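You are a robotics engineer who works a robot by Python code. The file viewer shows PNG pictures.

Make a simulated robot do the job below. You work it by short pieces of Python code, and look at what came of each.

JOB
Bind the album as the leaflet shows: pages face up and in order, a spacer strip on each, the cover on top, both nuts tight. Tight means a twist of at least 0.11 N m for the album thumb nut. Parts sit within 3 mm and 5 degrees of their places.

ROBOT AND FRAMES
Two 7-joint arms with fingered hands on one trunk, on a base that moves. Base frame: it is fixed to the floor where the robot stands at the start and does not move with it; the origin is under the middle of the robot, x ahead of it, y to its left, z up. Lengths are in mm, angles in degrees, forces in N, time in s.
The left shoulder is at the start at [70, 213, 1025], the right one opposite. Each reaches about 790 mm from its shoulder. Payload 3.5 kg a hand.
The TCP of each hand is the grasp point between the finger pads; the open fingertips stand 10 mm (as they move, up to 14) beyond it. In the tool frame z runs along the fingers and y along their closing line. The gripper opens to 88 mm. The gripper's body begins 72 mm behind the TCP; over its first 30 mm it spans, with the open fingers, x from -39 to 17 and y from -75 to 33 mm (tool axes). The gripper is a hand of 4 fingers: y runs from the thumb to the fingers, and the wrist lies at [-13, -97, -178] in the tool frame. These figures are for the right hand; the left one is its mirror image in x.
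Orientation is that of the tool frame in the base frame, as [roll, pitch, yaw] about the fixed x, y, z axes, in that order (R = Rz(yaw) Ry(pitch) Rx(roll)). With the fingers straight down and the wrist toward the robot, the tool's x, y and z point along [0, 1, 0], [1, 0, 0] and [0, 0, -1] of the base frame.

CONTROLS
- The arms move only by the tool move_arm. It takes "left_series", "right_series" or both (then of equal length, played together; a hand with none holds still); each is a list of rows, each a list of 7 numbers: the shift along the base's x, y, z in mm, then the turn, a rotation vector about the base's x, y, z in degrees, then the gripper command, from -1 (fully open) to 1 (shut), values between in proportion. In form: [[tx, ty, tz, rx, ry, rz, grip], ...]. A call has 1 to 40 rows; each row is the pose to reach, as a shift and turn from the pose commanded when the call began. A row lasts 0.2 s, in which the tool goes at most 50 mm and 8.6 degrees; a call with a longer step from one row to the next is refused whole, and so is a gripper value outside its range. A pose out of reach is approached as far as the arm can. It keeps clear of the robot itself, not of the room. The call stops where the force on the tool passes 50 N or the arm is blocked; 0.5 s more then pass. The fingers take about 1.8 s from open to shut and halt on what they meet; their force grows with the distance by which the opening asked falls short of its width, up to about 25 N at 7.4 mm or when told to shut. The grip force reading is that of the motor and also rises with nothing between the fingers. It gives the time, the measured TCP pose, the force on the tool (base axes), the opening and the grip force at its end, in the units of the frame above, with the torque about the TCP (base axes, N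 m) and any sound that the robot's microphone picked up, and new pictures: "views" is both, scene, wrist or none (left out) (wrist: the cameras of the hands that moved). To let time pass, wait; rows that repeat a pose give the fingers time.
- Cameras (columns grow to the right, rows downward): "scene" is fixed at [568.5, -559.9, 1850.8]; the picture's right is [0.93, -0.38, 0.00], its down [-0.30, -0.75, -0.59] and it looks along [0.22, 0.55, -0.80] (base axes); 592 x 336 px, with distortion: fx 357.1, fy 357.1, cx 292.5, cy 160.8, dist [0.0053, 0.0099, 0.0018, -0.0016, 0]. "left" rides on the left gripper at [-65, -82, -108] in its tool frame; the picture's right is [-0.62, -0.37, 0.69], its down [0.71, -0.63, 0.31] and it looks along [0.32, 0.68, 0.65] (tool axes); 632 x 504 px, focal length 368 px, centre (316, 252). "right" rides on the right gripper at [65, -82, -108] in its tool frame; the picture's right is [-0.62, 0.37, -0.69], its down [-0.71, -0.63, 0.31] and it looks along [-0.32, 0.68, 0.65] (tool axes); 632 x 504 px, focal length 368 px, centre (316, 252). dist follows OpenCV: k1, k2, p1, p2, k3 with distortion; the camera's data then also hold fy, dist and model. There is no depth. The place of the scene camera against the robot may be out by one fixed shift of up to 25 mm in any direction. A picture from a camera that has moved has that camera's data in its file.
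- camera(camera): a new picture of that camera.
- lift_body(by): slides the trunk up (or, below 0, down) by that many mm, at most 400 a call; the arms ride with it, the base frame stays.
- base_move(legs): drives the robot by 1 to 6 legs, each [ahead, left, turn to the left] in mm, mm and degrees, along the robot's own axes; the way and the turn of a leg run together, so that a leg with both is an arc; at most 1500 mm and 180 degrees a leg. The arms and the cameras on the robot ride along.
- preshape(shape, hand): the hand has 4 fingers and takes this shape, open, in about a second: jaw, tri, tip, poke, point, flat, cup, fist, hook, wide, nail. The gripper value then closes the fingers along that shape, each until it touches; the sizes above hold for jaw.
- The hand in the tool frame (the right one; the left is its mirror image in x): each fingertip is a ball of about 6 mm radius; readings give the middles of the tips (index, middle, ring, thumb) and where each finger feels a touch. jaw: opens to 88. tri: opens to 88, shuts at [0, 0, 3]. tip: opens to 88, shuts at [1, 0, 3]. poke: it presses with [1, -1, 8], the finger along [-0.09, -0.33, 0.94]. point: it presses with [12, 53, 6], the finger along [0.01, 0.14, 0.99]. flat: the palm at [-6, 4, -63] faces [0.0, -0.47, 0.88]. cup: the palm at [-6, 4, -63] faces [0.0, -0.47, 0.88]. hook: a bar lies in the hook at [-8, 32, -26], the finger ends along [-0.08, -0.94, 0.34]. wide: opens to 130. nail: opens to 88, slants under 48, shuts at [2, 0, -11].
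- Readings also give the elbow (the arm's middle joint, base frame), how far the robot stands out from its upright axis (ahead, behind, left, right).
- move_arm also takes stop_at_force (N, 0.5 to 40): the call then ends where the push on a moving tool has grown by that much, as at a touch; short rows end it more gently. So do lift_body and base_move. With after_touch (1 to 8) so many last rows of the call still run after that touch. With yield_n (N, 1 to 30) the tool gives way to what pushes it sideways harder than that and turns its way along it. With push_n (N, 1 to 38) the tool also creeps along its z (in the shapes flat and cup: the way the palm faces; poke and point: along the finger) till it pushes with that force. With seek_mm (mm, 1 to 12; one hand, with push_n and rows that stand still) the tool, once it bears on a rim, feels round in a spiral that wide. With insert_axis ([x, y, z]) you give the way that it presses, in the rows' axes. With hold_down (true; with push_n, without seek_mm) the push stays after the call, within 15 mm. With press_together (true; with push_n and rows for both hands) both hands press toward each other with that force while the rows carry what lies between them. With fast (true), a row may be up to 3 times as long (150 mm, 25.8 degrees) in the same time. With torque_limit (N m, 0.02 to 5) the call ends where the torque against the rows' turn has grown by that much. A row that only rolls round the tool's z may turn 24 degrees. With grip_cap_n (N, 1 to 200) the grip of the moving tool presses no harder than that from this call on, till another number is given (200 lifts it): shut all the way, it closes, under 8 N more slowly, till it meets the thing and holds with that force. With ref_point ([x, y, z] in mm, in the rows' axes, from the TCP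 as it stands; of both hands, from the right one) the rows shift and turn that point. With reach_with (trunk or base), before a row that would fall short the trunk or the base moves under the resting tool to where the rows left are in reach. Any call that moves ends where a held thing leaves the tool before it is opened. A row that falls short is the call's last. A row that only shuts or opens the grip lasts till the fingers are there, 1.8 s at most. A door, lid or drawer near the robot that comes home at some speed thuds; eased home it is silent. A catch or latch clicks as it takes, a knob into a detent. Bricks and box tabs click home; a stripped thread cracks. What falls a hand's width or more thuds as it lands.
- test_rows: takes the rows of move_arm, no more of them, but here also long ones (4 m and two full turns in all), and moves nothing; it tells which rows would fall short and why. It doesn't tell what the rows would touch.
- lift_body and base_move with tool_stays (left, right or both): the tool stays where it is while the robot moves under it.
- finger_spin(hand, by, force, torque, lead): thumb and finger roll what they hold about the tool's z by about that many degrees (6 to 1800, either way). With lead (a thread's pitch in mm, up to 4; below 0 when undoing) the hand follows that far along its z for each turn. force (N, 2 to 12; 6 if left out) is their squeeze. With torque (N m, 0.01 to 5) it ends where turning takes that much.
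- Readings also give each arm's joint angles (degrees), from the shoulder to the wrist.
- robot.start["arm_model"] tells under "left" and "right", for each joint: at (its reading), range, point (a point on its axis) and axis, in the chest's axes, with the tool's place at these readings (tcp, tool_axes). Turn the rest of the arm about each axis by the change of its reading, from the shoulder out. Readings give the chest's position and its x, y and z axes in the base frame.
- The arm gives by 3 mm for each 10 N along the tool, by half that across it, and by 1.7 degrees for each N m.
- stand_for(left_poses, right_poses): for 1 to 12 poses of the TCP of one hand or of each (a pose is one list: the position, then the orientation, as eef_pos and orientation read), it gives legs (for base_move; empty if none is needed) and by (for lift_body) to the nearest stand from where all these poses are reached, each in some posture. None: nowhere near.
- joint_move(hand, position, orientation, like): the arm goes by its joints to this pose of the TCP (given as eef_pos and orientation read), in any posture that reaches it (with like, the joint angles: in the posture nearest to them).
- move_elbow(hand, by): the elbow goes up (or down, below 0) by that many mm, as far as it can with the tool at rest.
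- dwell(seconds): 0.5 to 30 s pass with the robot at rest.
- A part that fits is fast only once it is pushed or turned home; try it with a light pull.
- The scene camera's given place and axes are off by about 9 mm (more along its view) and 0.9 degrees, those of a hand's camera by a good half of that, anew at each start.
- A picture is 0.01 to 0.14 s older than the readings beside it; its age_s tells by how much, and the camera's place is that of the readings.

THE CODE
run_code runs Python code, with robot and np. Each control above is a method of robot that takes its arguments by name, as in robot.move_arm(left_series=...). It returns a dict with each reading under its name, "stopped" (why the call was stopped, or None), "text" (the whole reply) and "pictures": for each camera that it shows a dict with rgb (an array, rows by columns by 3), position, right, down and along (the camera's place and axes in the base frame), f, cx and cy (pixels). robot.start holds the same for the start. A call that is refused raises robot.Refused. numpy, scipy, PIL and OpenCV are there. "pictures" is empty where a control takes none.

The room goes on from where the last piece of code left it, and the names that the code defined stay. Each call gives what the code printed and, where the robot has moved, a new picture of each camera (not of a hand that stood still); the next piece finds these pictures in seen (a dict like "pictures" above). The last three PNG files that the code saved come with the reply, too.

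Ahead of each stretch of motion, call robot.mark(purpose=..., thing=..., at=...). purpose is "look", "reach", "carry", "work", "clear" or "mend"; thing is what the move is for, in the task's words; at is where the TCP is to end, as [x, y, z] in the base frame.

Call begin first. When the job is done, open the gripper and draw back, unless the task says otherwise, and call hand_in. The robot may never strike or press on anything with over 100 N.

Request:
begin()

```text
The code runs in /workdir/runs/start0.
time: 0.0
left_eef_pos: [447.1, 278.4, 1171.8]
left_orientation: [-180.0, 0.1, 90.0]
left_wrist_force: [0.6, 0.2, 0.5]
left_ft_torque: [0.01, -0.01, 0.04]
left_gripper_width: 87.4
left_finger_force: 0.1
left_shape: jaw
left_fingertips: [[-4.9, 49.3, 1.7], [8.4, 49.8, 2.9], [23.2, 50.3, 0.3], [0.4, -50.2, 0.4]]
left_joint angles: [169.8, 36.0, 51.3, 85.1, 83.1, -34.1, -50.5]
left_elbow: [133.2, 366.2, 1269.0]
right_eef_pos: [529.2, -187.2, 1180.1]
right_orientation: [-179.9, 0.1, 90.1]
right_wrist_force: [-0.4, 0.0, 0.2]
right_ft_torque: [0.02, -0.01, -0.05]
right_gripper_width: 87.6
right_finger_force: 0.1
right_shape: jaw
right_fingertips: [[5.6, 48.3, 1.5], [-9.3, 49.9, 2.9], [-23.3, 50.0, -0.1], [0.1, -49.8, 1.0]]
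right_joint angles: [169.8, 6.7, 18.4, 76.8, 31.5, -54.0, -18.4]
right_elbow: [151.2, -237.9, 1307.2]
trunk travel left (down, up): [-588.0, 252.0]
robot x, y, heading: [1.7, -1.1, -0.2]
stands out: [593.0, 265.0, 447.0, 300.0]
chest position: [2.1, -0.4, 1025.4]
chest axes: [[1.0, 0.0, -0.0023], [0.0, 1.0, -0.0006], [0.0023, 0.0006, 1.0]]
at 0 s; pictures: scene, right, left
```

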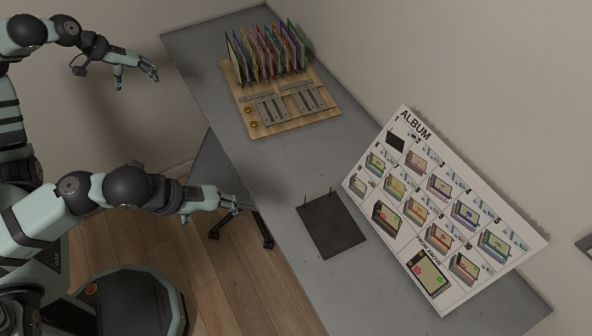

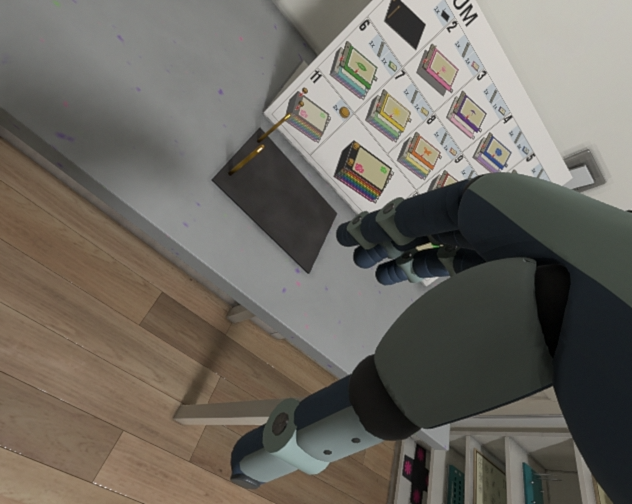

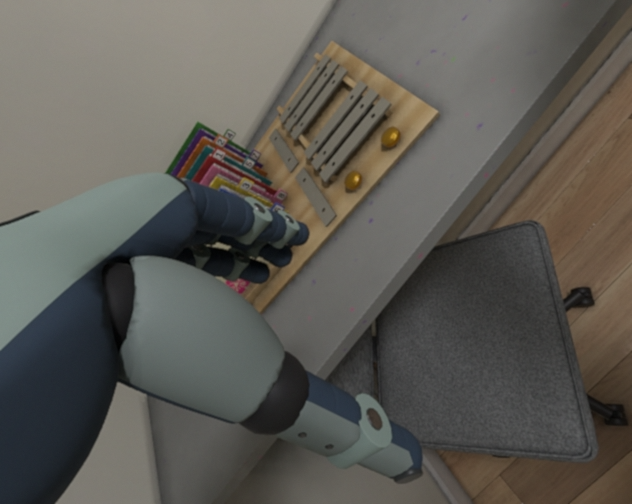

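```python
from PIL import Image
import os
print(os.getcwd(), os.listdir('.'))
st=robot.start
print(st.keys())
for k,v in st['pictures'].items():
    print(k,{a:(b if a!='rgb' else b.shape) for a,b in v.items()})
print(st['arm_model'])
def up(img,box,s,name):
    im=Image.fromarray(img).crop(box)
    im=im.resize((int(im.width*s),int(im.height*s)),Image.LANCZOS); im.save(name)
P=st['pictures']
up(P['scene']['rgb'],(330,90,560,325),5,'a.png')
up(P['scene']['rgb'],(200,10,360,150),7,'b.png')
up(P['right']['rgb'],(200,0,580,290),3.5,'c.png')
```

```text
/workdir/runs/start0 ['now.json', '.link', '.new', '.mark', '.shown', 'printed.txt', 'pics']
dict_keys(['stopped', 'text', 'time', 'left_eef_pos', 'left_orientation', 'left_wrist_force', 'left_ft_torque', 'left_gripper_width', 'left_finger_force', 'left_shape', 'left_fingertips', 'left_joint angles', 'left_elbow', 'right_eef_pos', 'right_orientation', 'right_wrist_force', 'right_ft_torque', 'right_gripper_width', 'right_finger_force', 'right_shape', 'right_fingertips', 'right_joint angles', 'right_elbow', 'trunk travel left (down, up)', 'robot x, y, heading', 'stands out', 'chest position', 'chest axes', 'pictures', 'arm_model'])
scene {'position': array([ 568.5, -559.9, 1850.8]), 'right': array([ 0.9259, -0.3778,  0.    ]), 'down': array([-0.3041, -0.7451, -0.5936]), 'along': array([ 0.2243,  0.5496, -0.8047]), 'f': 357.1, 'cx': 292.5, 'cy': 160.8, 'fy': 357.1, 'dist': array([ 0.0053,  0.0099,  0.0018, -0.0016,  0.    ]), 'model': 'radial', 'age_s': 0.044, 'rgb': (336, 592, 3)}
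right {'position': array([ 447.8, -122.2, 1287.4]), 'right': array([ 0.3678, -0.6193,  0.6938]), 'down': array([-0.6319, -0.7138, -0.3021]), 'along': array([ 0.6823, -0.3272, -0.6538]), 'f': 367.5, 'cx': 316.0, 'cy': 252.0, 'age_s': 0.039, 'rgb': (504, 632, 3)}
left {'position': array([ 365. ,  212.2, 1279.6]), 'right': array([-0.3668, -0.621 , -0.6927]), 'down': array([-0.6308,  0.7133, -0.3054]), 'along': array([ 0.6838,  0.3249, -0.6534]), 'f': 367.5, 'cx': 316.0, 'cy': 252.0, 'age_s': 0.042, 'rgb': (504, 632, 3)}
{'left': {'at': [169.84, 35.99, 51.34, 85.06, 83.12, -34.06, -50.55], 'range': [[-66.0, 170.0], [-23.0, 147.0], [-147.0, 147.0], [2.0, 144.0], [-84.0, 84.0], [-115.0, 115.0], [-172.0, 172.0]], 'point': [[67.6, 144.8, 0.4], [67.6, 212.3, 0.4], [80.1, 264.3, 71.0], [129.3, 367.3, 245.6], [287.7, 257.4, 358.6], [344.5, 288.7, 326.4], [377.7, 288.8, 282.6]], 'axis': [[0.0, -1.0, -0.0006], [-0.9847, -0.0001, 0.174], [-0.1408, -0.5871, -0.7971], [0.7051, 0.5057, -0.4971], [0.0805, 0.6393, 0.7647], [0.615, -0.6356, 0.4666], [-0.6048, -0.0005, 0.7964]], 'slides': [False, False, False, False, False, False, False], 'tcp': [442.0, 276.2, 149.0], 'tool_axes': [[-0.0001, 1.0, 0.0005], [1.0, 0.0001, 0.0037], [0.0037, 0.0005, -1.0]]}, 'right': {'at': [169.77, 6.68, 18.4, 76.8, 31.51, -54.02, -18.38], 'range': [[-66.0, 170.0], [-23.0, 147.0], [-147.0, 147.0], [2.0, 144.0], [-84.0, 84.0], [-115.0, 115.0], [-172.0, 172.0]], 'point': [[67.6, -146.0, 0.2], [67.6, -213.5, 0.2], [83.0, -223.8, 86.8], [146.2, -238.9, 285.0], [356.6, -182.5, 334.8], [426.6, -201.0, 334.5], [459.8, -200.9, 290.7]], 'axis': [[0.0, -1.0, -0.0006], [0.9845, 0.0001, -0.1753], [0.1741, -0.1169, 0.9778], [-0.2914, 0.9423, 0.1646], [0.0453, 0.1854, -0.9816], [-0.251, -0.949, -0.1908], [0.6047, 0.0003, -0.7965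]], 'slides': [False, False, False, False, False, False, False], 'tcp': [524.1, -188.3, 157.0], 'tool_axes': [[-0.0002, 1.0, 0.0002], [1.0, 0.0002, 0.0036], [0.0036, 0.0002, -1.0]]}}
at 0 s; pictures: a.png, b.png, c.png
```

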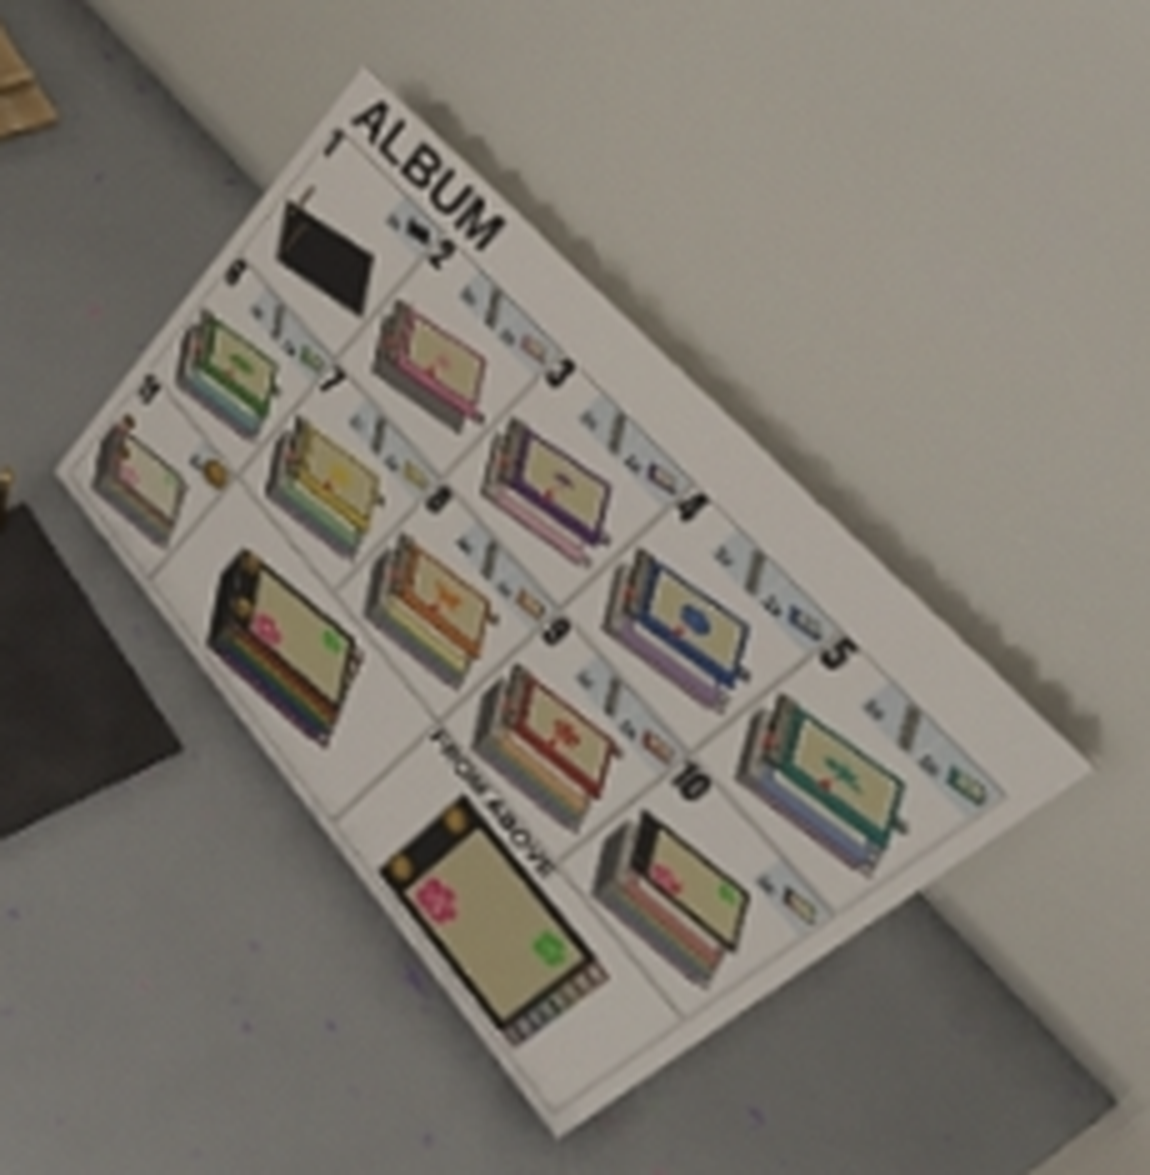

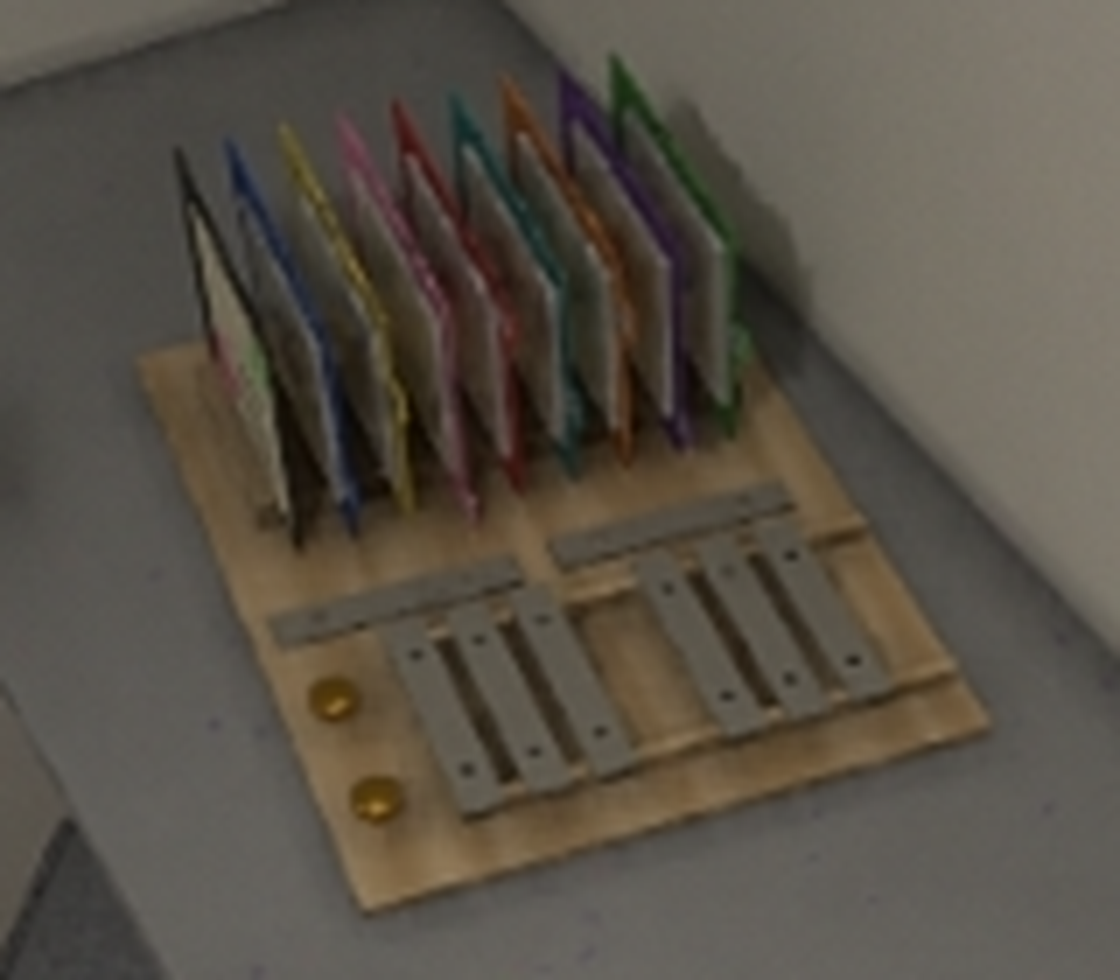

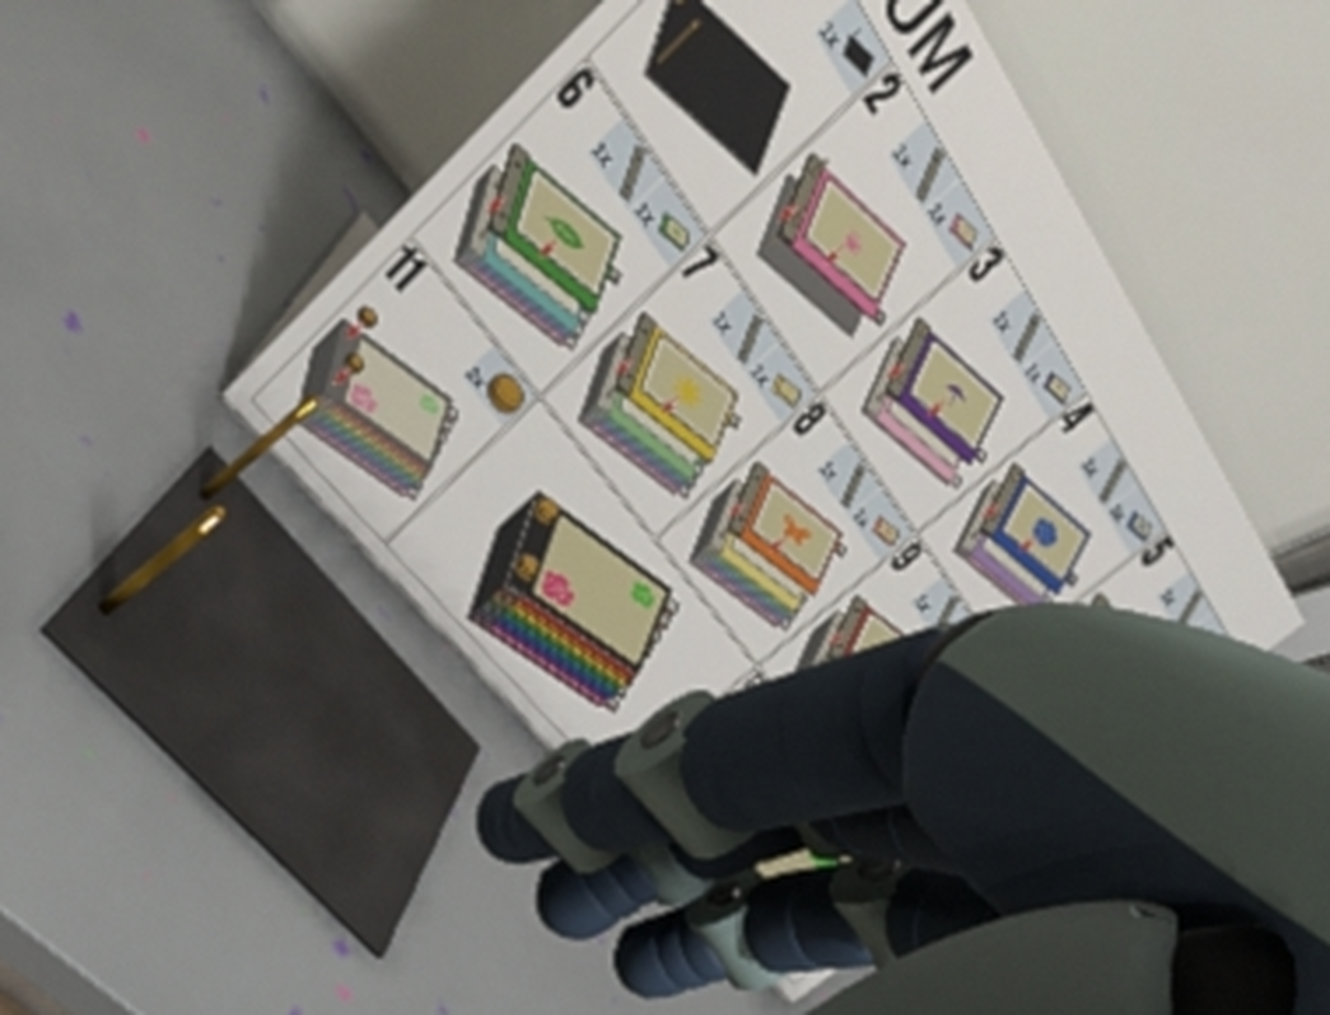

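```python
up(P['left']['rgb'],(150,30,450,320),4.5,'a.png')
up(P['right']['rgb'],(280,30,500,210),6,'b.png')
up(P['scene']['rgb'],(280,170,380,270),10,'c.png')
print(os.listdir('pics'))
```

```text
['001_scene.png', '001_right.png', '000_scene.png', '000_left.json', '001_right.json', '000_left.png', '000_scene.json', '000_right.png', '001_left.png', '001_left.json', '001_scene.json', '000_right.json']
at 0 s; pictures: a.png, b.png, c.png
```

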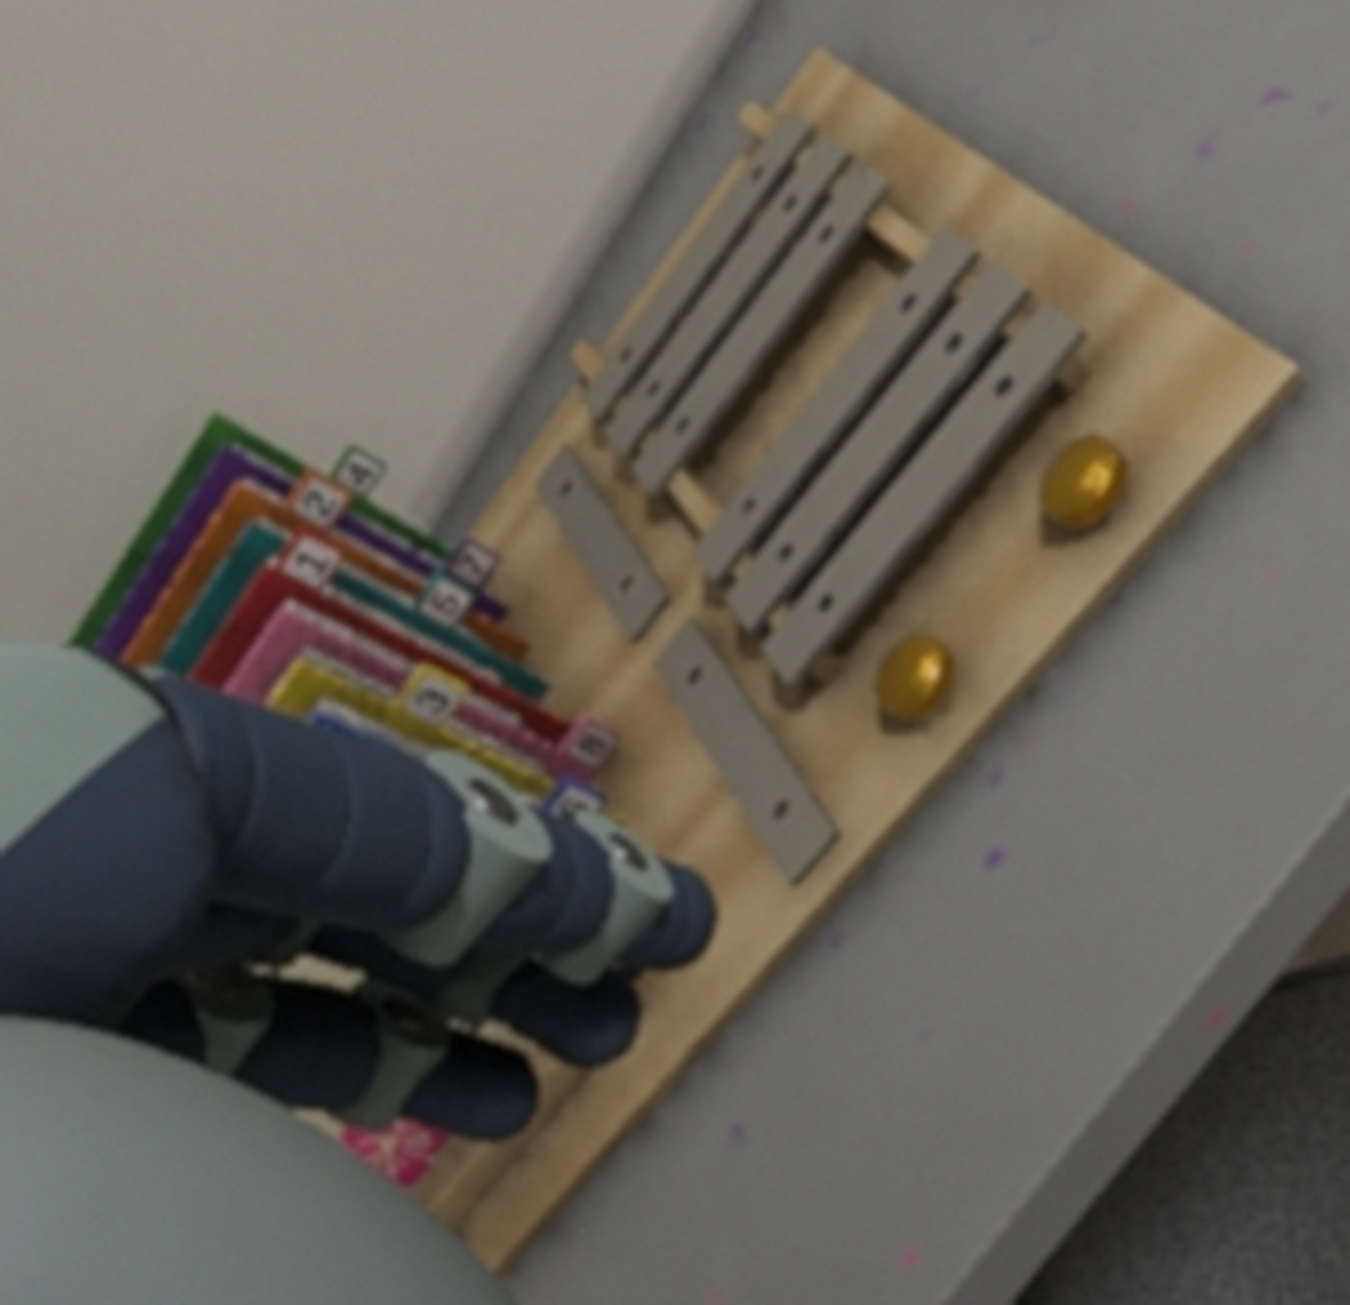

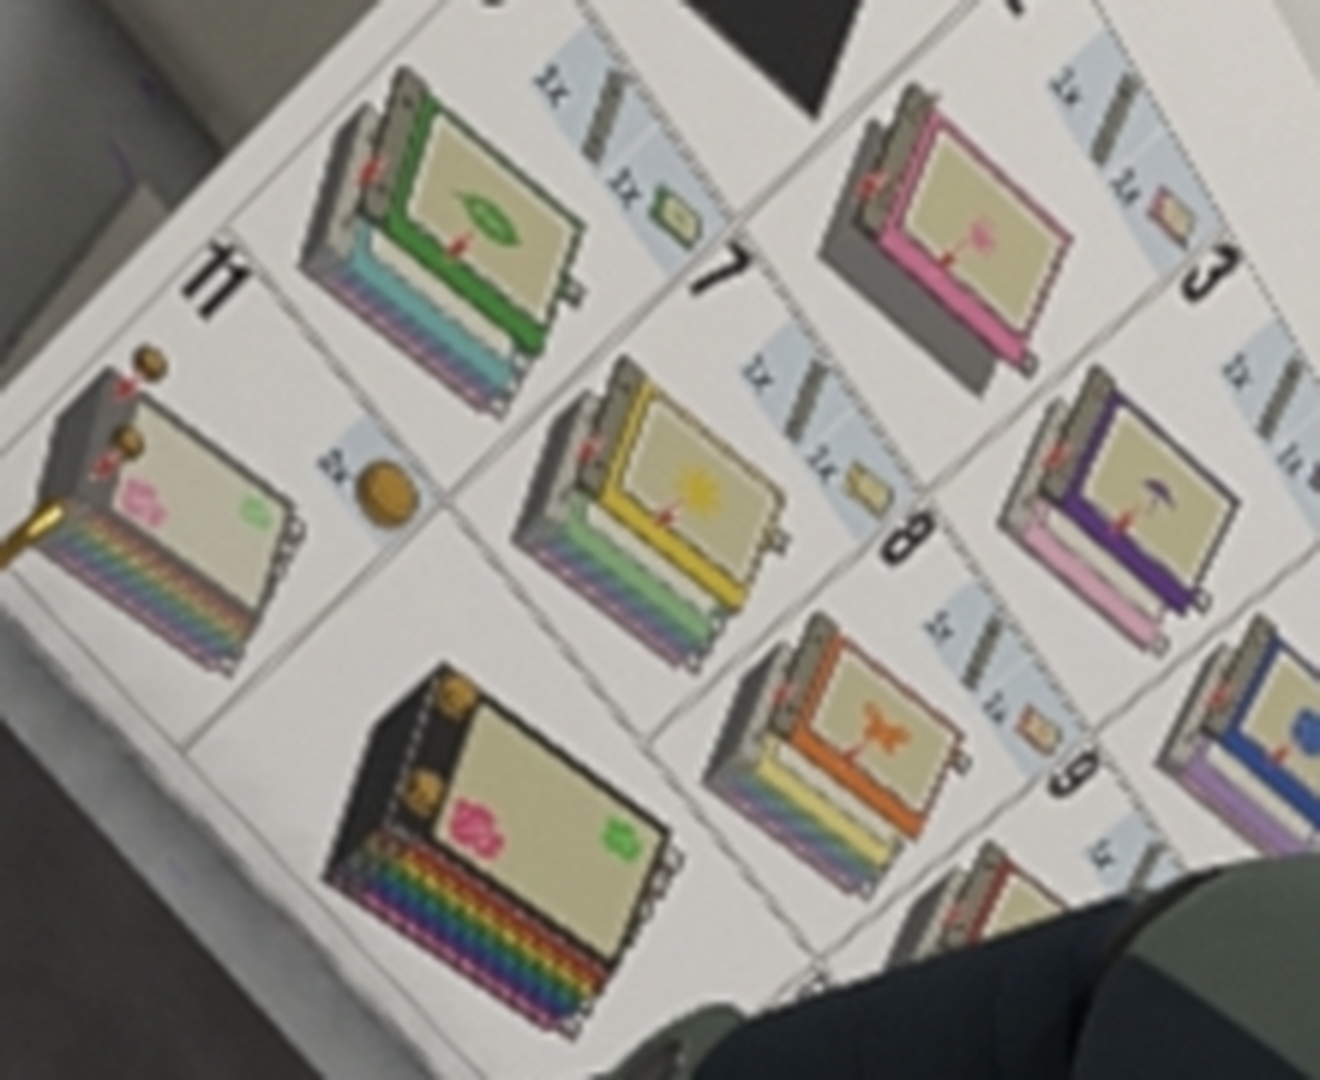

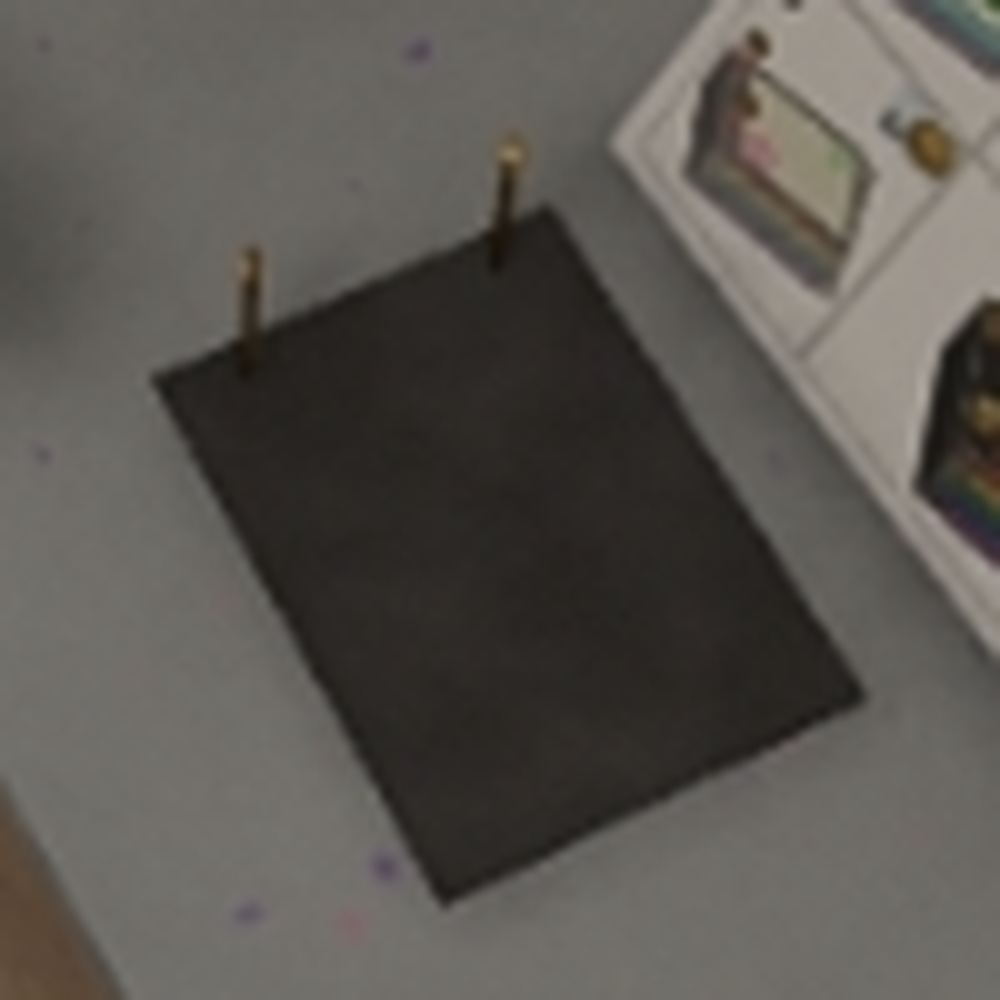

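```python
import cv2
from scipy.spatial.transform import Rotation as Rot
np.set_printoptions(precision=2,suppress=True,linewidth=160)
def ray(c,uv):
    u,v=uv
    if 'dist' in c and c.get('dist') is not None:
        K=np.array([[c['f'],0,c['cx']],[0,c.get('fy',c['f']),c['cy']],[0,0,1.]])
        x,y=cv2.undistortPoints(np.array([[[u,v]]],float),K,np.array(c['dist'],float))[0,0]
    else:
        x=(u-c['cx'])/c['f']; y=(v-c['cy'])/c['f']
    d=x*np.array(c['right'])+y*np.array(c['down'])+np.array(c['along'])
    return np.array(c['position'],float),d/np.linalg.norm(d)
def proj(c,p):
    p=np.atleast_2d(p)-np.array(c['position'])
    x=p@c['right'];y=p@c['down'];z=p@c['along']
    x=x/z;y=y/z
    if 'dist' in c and c.get('dist') is not None:
        k1,k2,p1,p2,k3=c['dist'];r2=x*x+y*y
        k=1+k1*r2+k2*r2*r2+k3*r2**3
        x,y=x*k+2*p1*x*y+p2*(r2+2*x*x), y*k+p1*(r2+2*y*y)+2*p2*x*y
    return np.stack([c['cx']+c['f']*x,c['cy']+c.get('fy',c['f'])*y],-1).squeeze()
def tri(obs):
    A=np.zeros((3,3));b=np.zeros(3);rs=[ray(c,uv) for c,uv in obs]
    for o,d in rs:
        M=np.eye(3)-np.outer(d,d);A+=M;b+=M@o
    p=np.linalg.solve(A,b)
    return p,[round(float(np.linalg.norm(np.cross(p-o,d))),1) for o,d in rs]
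def onz(c,uv,z):
    o,d=ray(c,uv);return o+d*(z-o[2])/d[2]
def onplane(c,uv,p0,n):
    o,d=ray(c,uv);return o+d*((np.array(p0)-o)@n)/(d@n)
S,Rr,L=P['scene'],P['right'],P['left']
sc=lambda x,y:(280+x/10,170+y/10)
rc=lambda x,y:(200+x/3.5,y/3.5)
for n,a,b in [('c1',(152,378),(42,628)),('c2',(548,205),(210,447)),('c3',(866,697),(479,747)),('c4',(444,907),(382,957)),('pb1',(246,372),(105,610)),('pt1',(250,252),(220,510)),('pb2',(497,268),(206,495)),('pt2',(513,143),(315,400))]:
    print(n,tri([(S,sc(*a)),(Rr,rc(*b))]))
sb=lambda x,y:(200+x/7,10+y/7)
lc=lambda x,y:(150+x/4.5,30+y/4.5)
for n,a,b in [('t1',(366,910),(1298,370)),('t2',(990,722),(820,48)),('nut1',(334,697),(915,678)),('nut2',(377,798),(1084,482)),
  ('h1',(416,655),(825,603)),('h1b',(467,769),(1004,386)),('h2',(479,639),(785,553)),('h2b',(534,751),(953,343)),('h3',(543,619),(748,506)),('h3b',(601,731),(908,302)),
  ('h4',(668,588),(683,425)),('h4b',(727,695),(825,234)),('h5',(729,570),(654,389)),('h5b',(790,679),(790,204)),('h6',(792,555),(627,355)),('h6b',(853,660),(758,174)),
  ('f1',(320,617),(781,809)),('f1b',(467,579),(695,676)),('f2',(602,538),(627,584)),('f2b',(745,500),(566,489)),('green',(738,250),(216,413))]:
    print(n,tri([(S,sb(*a)),(L,lc(*b))]))
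```

```text
c1 (array([ 753.82, -117.84,  957.3 ]), [13.0, 13.0])
c2 (array([ 884.41, -108.61,  956.27]), [12.4, 12.4])
c3 (array([ 891.9 , -277.73,  961.33]), [11.5, 11.5])
c4 (array([ 762.44, -286.65,  963.18]), [11.6, 11.6])
pb1 (array([ 778.85, -127.09,  959.28]), [12.8, 12.8])
pt1 (array([ 779.68, -126.33, 1025.  ]), [11.5, 11.5])
pb2 (array([ 861.18, -121.77,  957.46]), [11.6, 11.6])
pt2 (array([ 861.13, -121.04, 1023.37]), [11.2, 11.2])
t1 (array([715.17, 156.08, 963.3 ]), [16.5, 16.5])
t2 (array([1033.66,  149.74,  965.07]), [17.0, 17.0])
nut1 (array([744.05, 281.3 , 970.06]), [16.7, 16.7])
nut2 (array([740.95, 210.31, 971.9 ]), [16.7, 16.7])
h1 (array([788.96, 285.32, 978.21]), [16.3, 16.3])
h1b (array([784.82, 204.22, 980.25]), [16.2, 16.2])
h2 (array([821.63, 284.45, 978.2 ]), [15.9, 15.9])
h2b (array([818.53, 203.61, 979.73]), [16.0, 16.0])
h3 (array([855.14, 283.96, 978.98]), [16.5, 16.5])
h3b (array([852.33, 202.73, 979.91]), [16.5, 16.5])
h4 (array([921.65, 282.44, 978.2 ]), [15.8, 15.8])
h4b (array([917.7 , 201.93, 980.27]), [15.9, 15.9])
h5 (array([954.68, 282.02, 978.58]), [16.1, 16.1])
h5b (array([950.74, 201.12, 979.62]), [15.6, 15.6])
h6 (array([989.14, 281.25, 977.77]), [15.8, 15.8])
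h6b (array([983.84, 200.12, 980.13]), [16.2, 16.2])
f1 (array([756.69, 340.18, 966.05]), [16.6, 16.6])
f1b (array([834.68, 337.84, 966.92]), [15.9, 15.9])
f2 (array([909.6 , 340.64, 965.26]), [16.8, 16.8])
f2b (array([989.23, 338.64, 966.14]), [16.7, 16.7])
green (array([1005.46,  388.27, 1087.42]), [11.4, 11.4])
at 0 s; pictures: none, as the robot has not moved
```

```python
import time
from PIL import ImageDraw
def Rm(o): return Rot.from_euler('xyz',o,degrees=True).as_matrix()
def pose(r,h): return np.array(r[h+'_eef_pos'],float),Rm(r[h+'_orientation'])
def show(c,box,s,name,pts=None,col='red',gain=1.0):
    a=np.clip(c['rgb'].astype(float)*gain,0,255).astype(np.uint8)
    im=Image.fromarray(a).crop(box)
    im=im.resize((int(im.width*s),int(im.height*s)),Image.BICUBIC)
    d=ImageDraw.Draw(im)
    if pts is not None:
        for u,v in np.atleast_2d(pts):
            x=(u-box[0])*s;y=(v-box[1])*s
            d.line([x-5,y,x+5,y],fill=col);d.line([x,y-5,x,y+5],fill=col)
    if name: im.save(name)
    return im
tips={}
for h in ['left','right']:
    p,R=pose(st,h); tips[h]=p+np.array(st[h+'_fingertips'])@R.T
    print(h,proj(S,tips[h]),proj(P[h],tips[h]))
show(S,(50,20,180,110),9,'a.png',proj(S,tips['left']),gain=1.5)
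show(S,(150,160,290,260),8,'b.png',proj(S,tips['right']),gain=1.5)
a=show(L,(0,0,632,504),1.3,None,proj(L,tips['left']),gain=1.3);b=show(Rr,(0,0,632,504),1.3,None,proj(Rr,tips['right']),gain=1.3)
im=Image.new('RGB',(a.width*2,a.height));im.paste(a,(0,0));im.paste(b,(a.width,0));im.save('c.png')
```

```text
left [[154.43  90.43]
 [153.95  87.68]
 [152.97  83.6 ]
 [116.51  98.35]] [[294.88 240.4 ]
 [280.56 259.51]
 [259.65 277.65]
 [386.48 446.54]]
right [[228.36 215.32]
 [231.2  221.3 ]
 [232.99 226.33]
 [182.19 233.98]] [[334.23 238.23]
 [351.08 258.55]
 [371.64 275.97]
 [240.9  443.28]]
at 0 s; pictures: a.png, b.png, c.png
```

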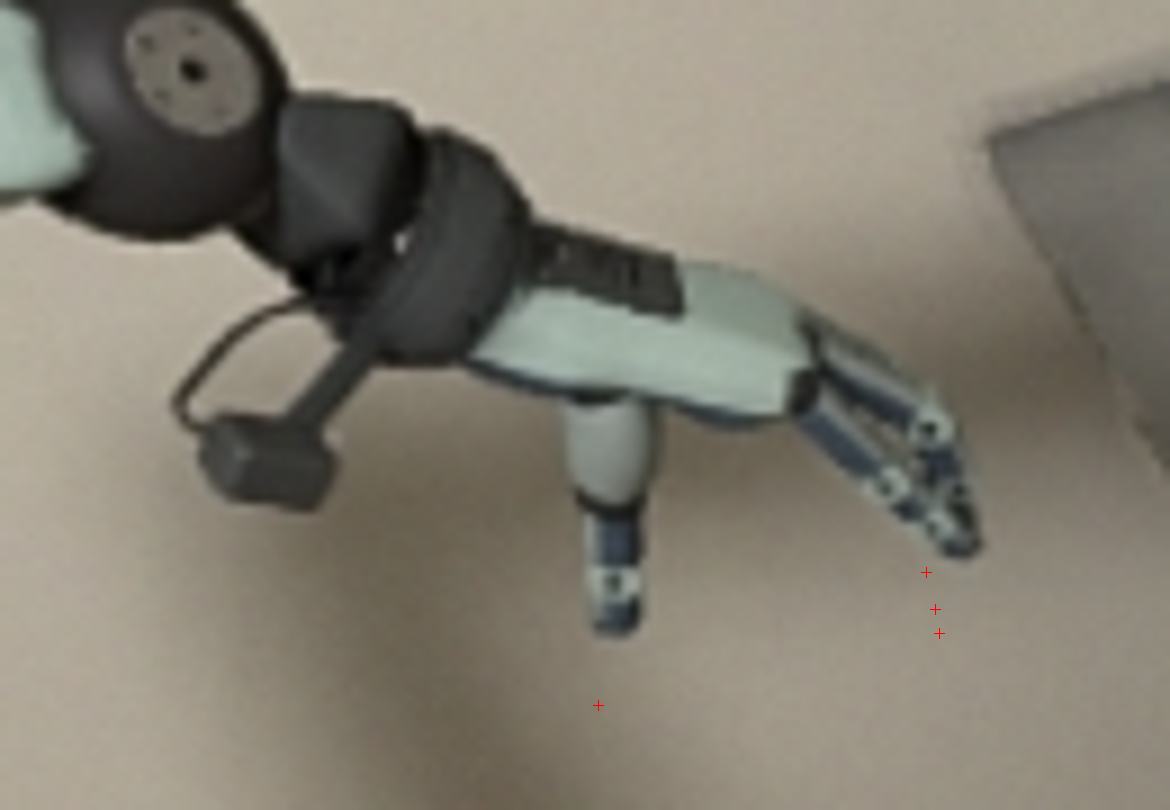

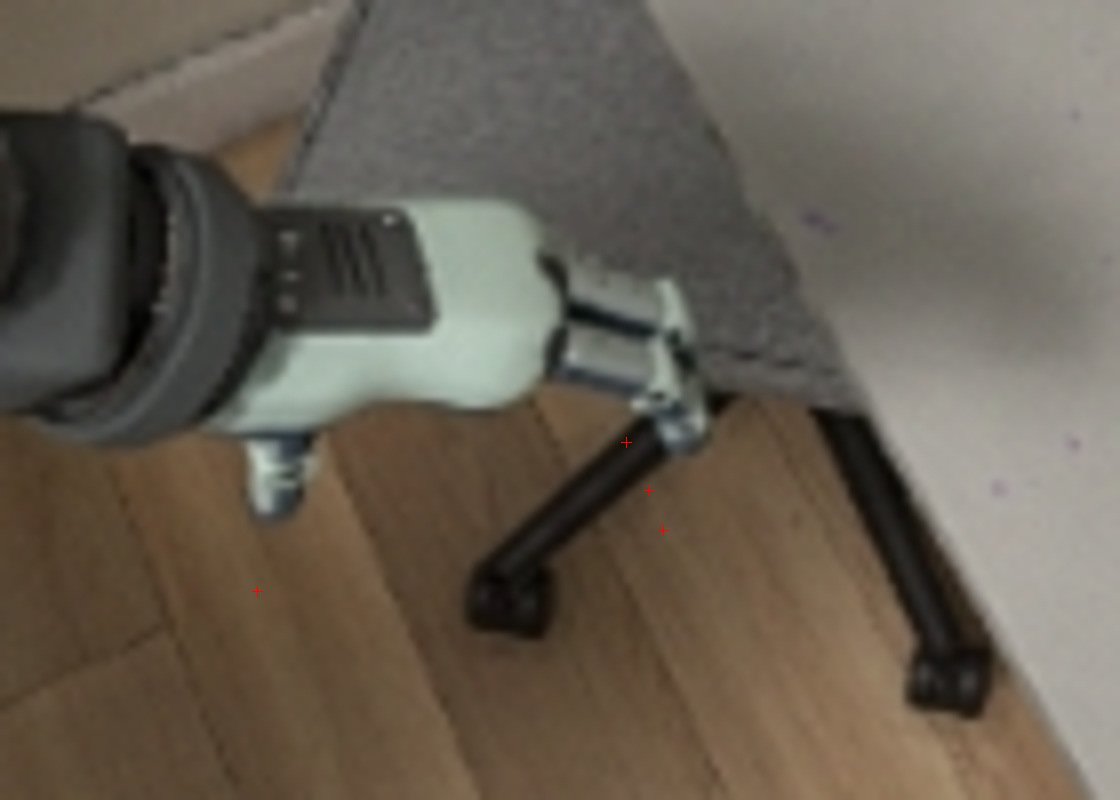

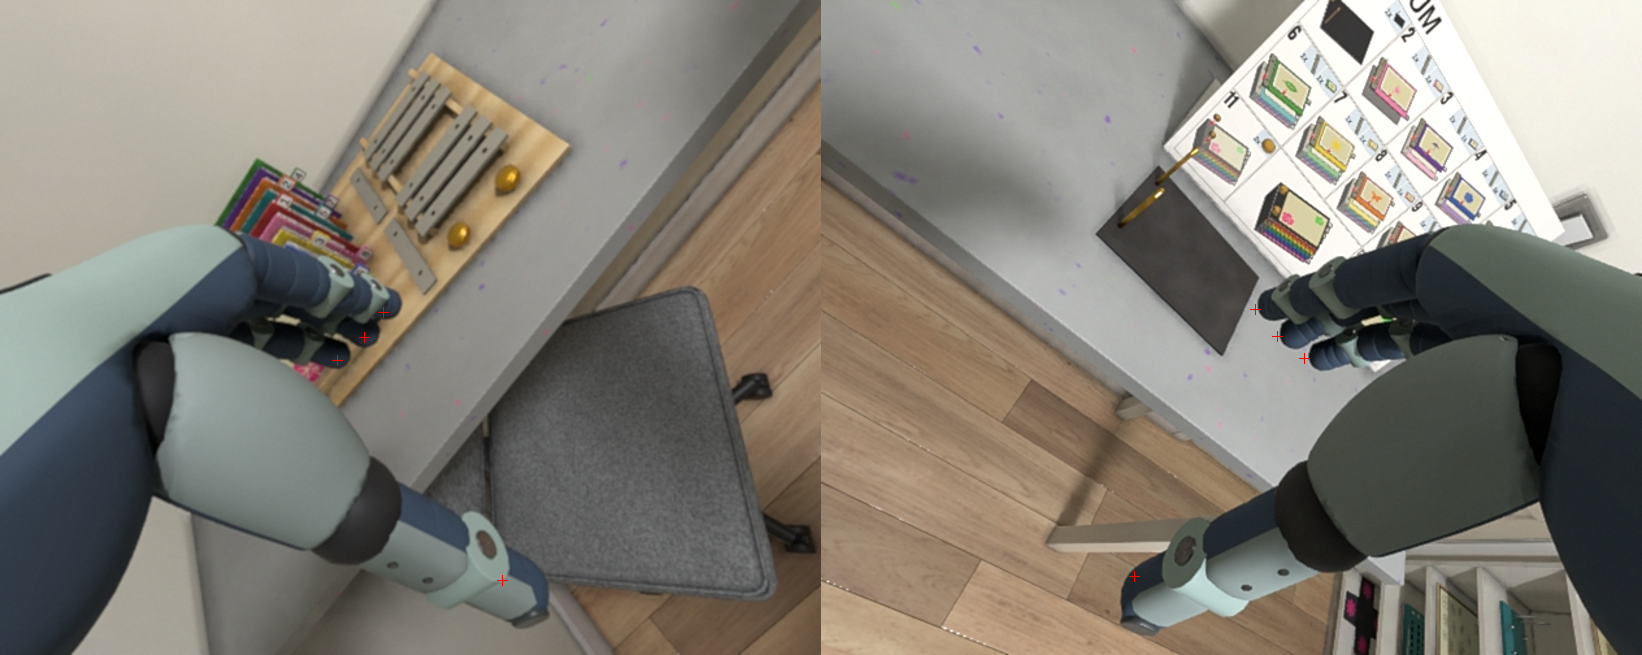

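```python
from scipy.optimize import least_squares
CAL={'scene':np.zeros(6),'left':np.zeros(6),'right':np.zeros(6)}
def cc(c,name,cal=None):
    k=(cal or CAL)[name]
    M=np.array([c['right'],c['down'],c['along']],float).T
    U,_,Vt=np.linalg.svd(M);M=U@Vt
    M2=M@Rot.from_rotvec(np.radians(k[3:])).as_matrix()
    d=dict(c);d['position']=np.array(c['position'])+M@k[:3];d['right'],d['down'],d['along']=M2.T
    return d
OBS=[] # (camname, raw cam, landmark name or 3D point, uv, sigma)
for n,a,b in [('c1',(152,378),(42,628)),('c2',(548,205),(210,447)),('c3',(866,697),(479,747)),('c4',(444,907),(382,957)),('pb1',(246,372),(105,610)),('pt1',(250,252),(220,510)),('pb2',(497,268),(206,495)),('pt2',(513,143),(315,400))]:
    OBS+= [('scene',S,n,sc(*a),0.5),('right',Rr,n,rc(*b),0.7)]
for n,a,b in [('t1',(366,910),(1298,370)),('t2',(990,722),(820,48)),
  ('h1',(416,655),(825,603)),('h1b',(467,769),(1004,386)),('h2',(479,639),(785,553)),('h2b',(534,751),(953,343)),('h3',(543,619),(748,506)),('h3b',(601,731),(908,302)),
  ('h4',(668,588),(683,425)),('h4b',(727,695),(825,234)),('h5',(729,570),(654,389)),('h5b',(790,679),(790,204)),('h6',(792,555),(627,355)),('h6b',(853,660),(758,174)),
  ('f1',(320,617),(781,809)),('f1b',(467,579),(695,676)),('f2',(602,538),(627,584)),('f2b',(745,500),(566,489)),('nut1',(334,697),(915,678)),('nut2',(377,798),(1084,482))]:
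    OBS+= [('scene',S,n,sb(*a),0.4),('left',L,n,lc(*b),0.5)]
sl=lambda x,y:(330+x/5,90+y/5)
OBS+=[('scene',S,'lf_bl',sl(55,470),0.5),('right',Rr,'lf_bl',rc(222,395),0.7),('scene',S,'lf_tr',sl(1093,768),0.5),('right',Rr,'lf_tr',rc(1305,622),0.7)]
# fingertips
OBS+=[('scene',S,tips['left'][3],(50+616/9,20+615/9),0.8),('scene',S,tips['right'][3],(150+274/8,160+497/8),0.8),('scene',S,tips['right'][2],(150+684/8,160+432/8),0.8),('scene',S,tips['left'][0],(50+957/9,20+538/9),0.8)]
OBS+=[('left',L,tips['left'][0],lc(668,918),2),('left',L,tips['left'][1],lc(588,1015),2),('left',L,tips['left'][2],lc(487,1087),2),('left',L,tips['left'][3],(522/1.3,600/1.3),5)]
OBS+=[('right',Rr,tips['right'][0],rc(520,818),2),('right',Rr,tips['right'][1],rc(580,897),2),('right',Rr,tips['right'][2],rc(655,957),2),('right',Rr,tips['right'][3],((1146-821)/1.3,605/1.3),5)]
def bundle(OBS,extra=None,init={}):
    names=sorted({o[2] for o in OBS if isinstance(o[2],str)})
    X0=[]
    for n in names:
        ob=[(cc(o[1],o[0]),o[3]) for o in OBS if isinstance(o[2],str) and o[2]==n]
        X0.append(init[n] if n in init else tri(ob)[0])
    x0=np.r_[CAL['scene'],CAL['left'],CAL['right'],np.ravel(X0)]
    def un(x): return {'scene':x[:6],'left':x[6:12],'right':x[12:18]},dict(zip(names,x[18:].reshape(-1,3)))
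    def f(x):
        cal,X=un(x);r=[];cache={}
        for nm,c,n,uv,s in OBS:
            if id(c) not in cache: cache[id(c)]=cc(c,nm,cal)
            r+=list((proj(cache[id(c)],X[n] if isinstance(n,str) else n)-uv)/s)
        r+=list(cal['scene']/[15,15,18,.7,.7,.7])+list(cal['left']/[3.5,3.5,4.5,.4,.4,.4])+list(cal['right']/[3.5,3.5,4.5,.4,.4,.4])
        if extra: r+=list(extra(X))
        return np.array(r)
    s=least_squares(f,x0,loss='soft_l1',f_scale=2,x_scale='jac')
    return un(s.x)+(s.fun,)
def ex(X):
    r=[(X[a][2]-X['c1'][2])/0.3 for a in ['c2','c3','c4','pb1','pb2']]
    r+=[(X[a][2]-X['h1'][2])/0.3 for a in ['h1b','h2','h2b','h3','h3b','h4','h4b','h5','h5b','h6','h6b']]
    r+=[(X[a][2]-X['f1'][2])/0.3 for a in ['f1b','f2','f2b']]
    r+=[(X['t1'][2]-X['t2'][2])/0.5,(X['t1'][2]-X['c1'][2]-4)/3]
    for a in '12': r+=list((X['pb'+a][:2]-X['pt'+a][:2])/0.5)
    return r
cal,X,res=bundle(OBS,ex);CAL.update(cal)
print(cal,np.sqrt(np.mean(res**2)))
for k,v in X.items(): print(k,v)
Sc,Lc,Rc=cc(S,'scene'),cc(L,'left'),cc(Rr,'right')
zt=X['c1'][2]-3
print('table',[onz(Sc,uv,zt) for uv in [(160,35),(266,4),(328,335),(553,310)]])
print('leaflet',[onz(Sc,sl(*uv),zt) for uv in [(55,470),(557,1138)]])
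print('casters',[onz(Sc,uv,30) for uv in [(213.7,235),(268.5,245)]],[onz(Lc,uv,30) for uv in [(580,297),(615,415)]])
for z in (450,500,550): print('seat',z,[onz(Lc,uv,z) for uv in [(540,222),(597,457),(380,440)]],onz(Sc,(210,127),z))
```

```text
{'scene': array([-0.73, 13.77, -0.25, -0.79, -0.24, -0.05]), 'left': array([-1.45,  2.1 , 10.29, -0.14,  0.02, -0.01]), 'right': array([-4.42,  1.05, 10.04, -0.05, -0.46,  0.3 ])} 0.45807741635260313
c1 [ 748.12 -125.8   942.14]
c2 [ 877.26 -116.97  942.14]
c3 [ 889.43 -285.66  942.12]
c4 [ 760.79 -295.16  942.12]
f1 [750.27 335.64 951.63]
f1b [828.64 333.84 951.69]
f2 [900.91 335.64 951.58]
f2b [980.81 334.12 951.6 ]
h1 [783.23 281.82 963.12]
h1b [781.44 201.65 963.14]
h2 [815.87 281.1  963.13]
h2b [814.74 201.11 963.12]
h3 [849.46 280.56 963.15]
h3b [848.25 200.1  963.12]
h4 [915.17 279.12 963.1 ]
h4b [913.95 199.57 963.15]
h5 [948.17 278.71 963.11]
h5b [946.44 198.83 963.11]
h6 [981.79 277.85 963.06]
h6b [979.62 197.77 963.12]
lf_bl [ 903.7  -104.73  942.99]
lf_tr [1107.25 -502.74 1204.89]
nut1 [738.85 277.87 954.45]
nut2 [737.47 207.58 954.63]
pb1 [ 774.07 -134.58  942.18]
pb2 [ 855.   -129.31  942.18]
pt1 [ 773.99 -134.44 1010.71]
pt2 [ 854.91 -129.22 1008.94]
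t1 [712.28 153.32 945.68]
t2 [1031.7   147.38  945.87]
table [array([535.4 , 836.88, 939.14]), array([1021.74,  889.86,  939.14]), array([ 695.12, -456.41,  939.14]), array([1215.52, -606.18,  939.14])]
leaflet [array([ 905.69, -101.76,  939.14]), array([ 959.4 , -522.78,  939.14])]
casters [array([463.79, 338.11,  30.  ]), array([719.94, 172.03,  30.  ])] [array([727.79, 183.88,  30.  ]), array([465.86, 343.87,  30.  ])]
seat 450 [array([770.51, 131.56, 450.  ]), array([400.81, 369.31, 450.  ]), array([631.85, 733.52, 450.  ])] [621.04 715.37 450.  ]
seat 500 [array([746.26, 136.81, 500.  ]), array([399.01, 360.12, 500.  ]), array([616.02, 702.2 , 500.  ])] [618.98 669.23 500.  ]
seat 550 [array([722.01, 142.06, 550.  ]), array([397.22, 350.92, 550.  ]), array([600.2 , 670.89, 550.  ])] [616.92 623.08 550.  ]
at 0 s; pictures: none, as the robot has not moved
```

```python
pts=[]
for z in (0,250):
    for a in range(0,360,15): pts.append([265*np.cos(np.radians(a)),265*np.sin(np.radians(a)),z])
show(S,(0,0,300,336),3.5,'a.png',proj(Sc,np.array(pts)),gain=1.8)
show(S,(215,12,320,95),11,'b.png',gain=1.8)
show(L,(160,110,310,260),8,'c.png',gain=1.4)
```

```text
at 0 s; pictures: a.png, b.png, c.png
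```

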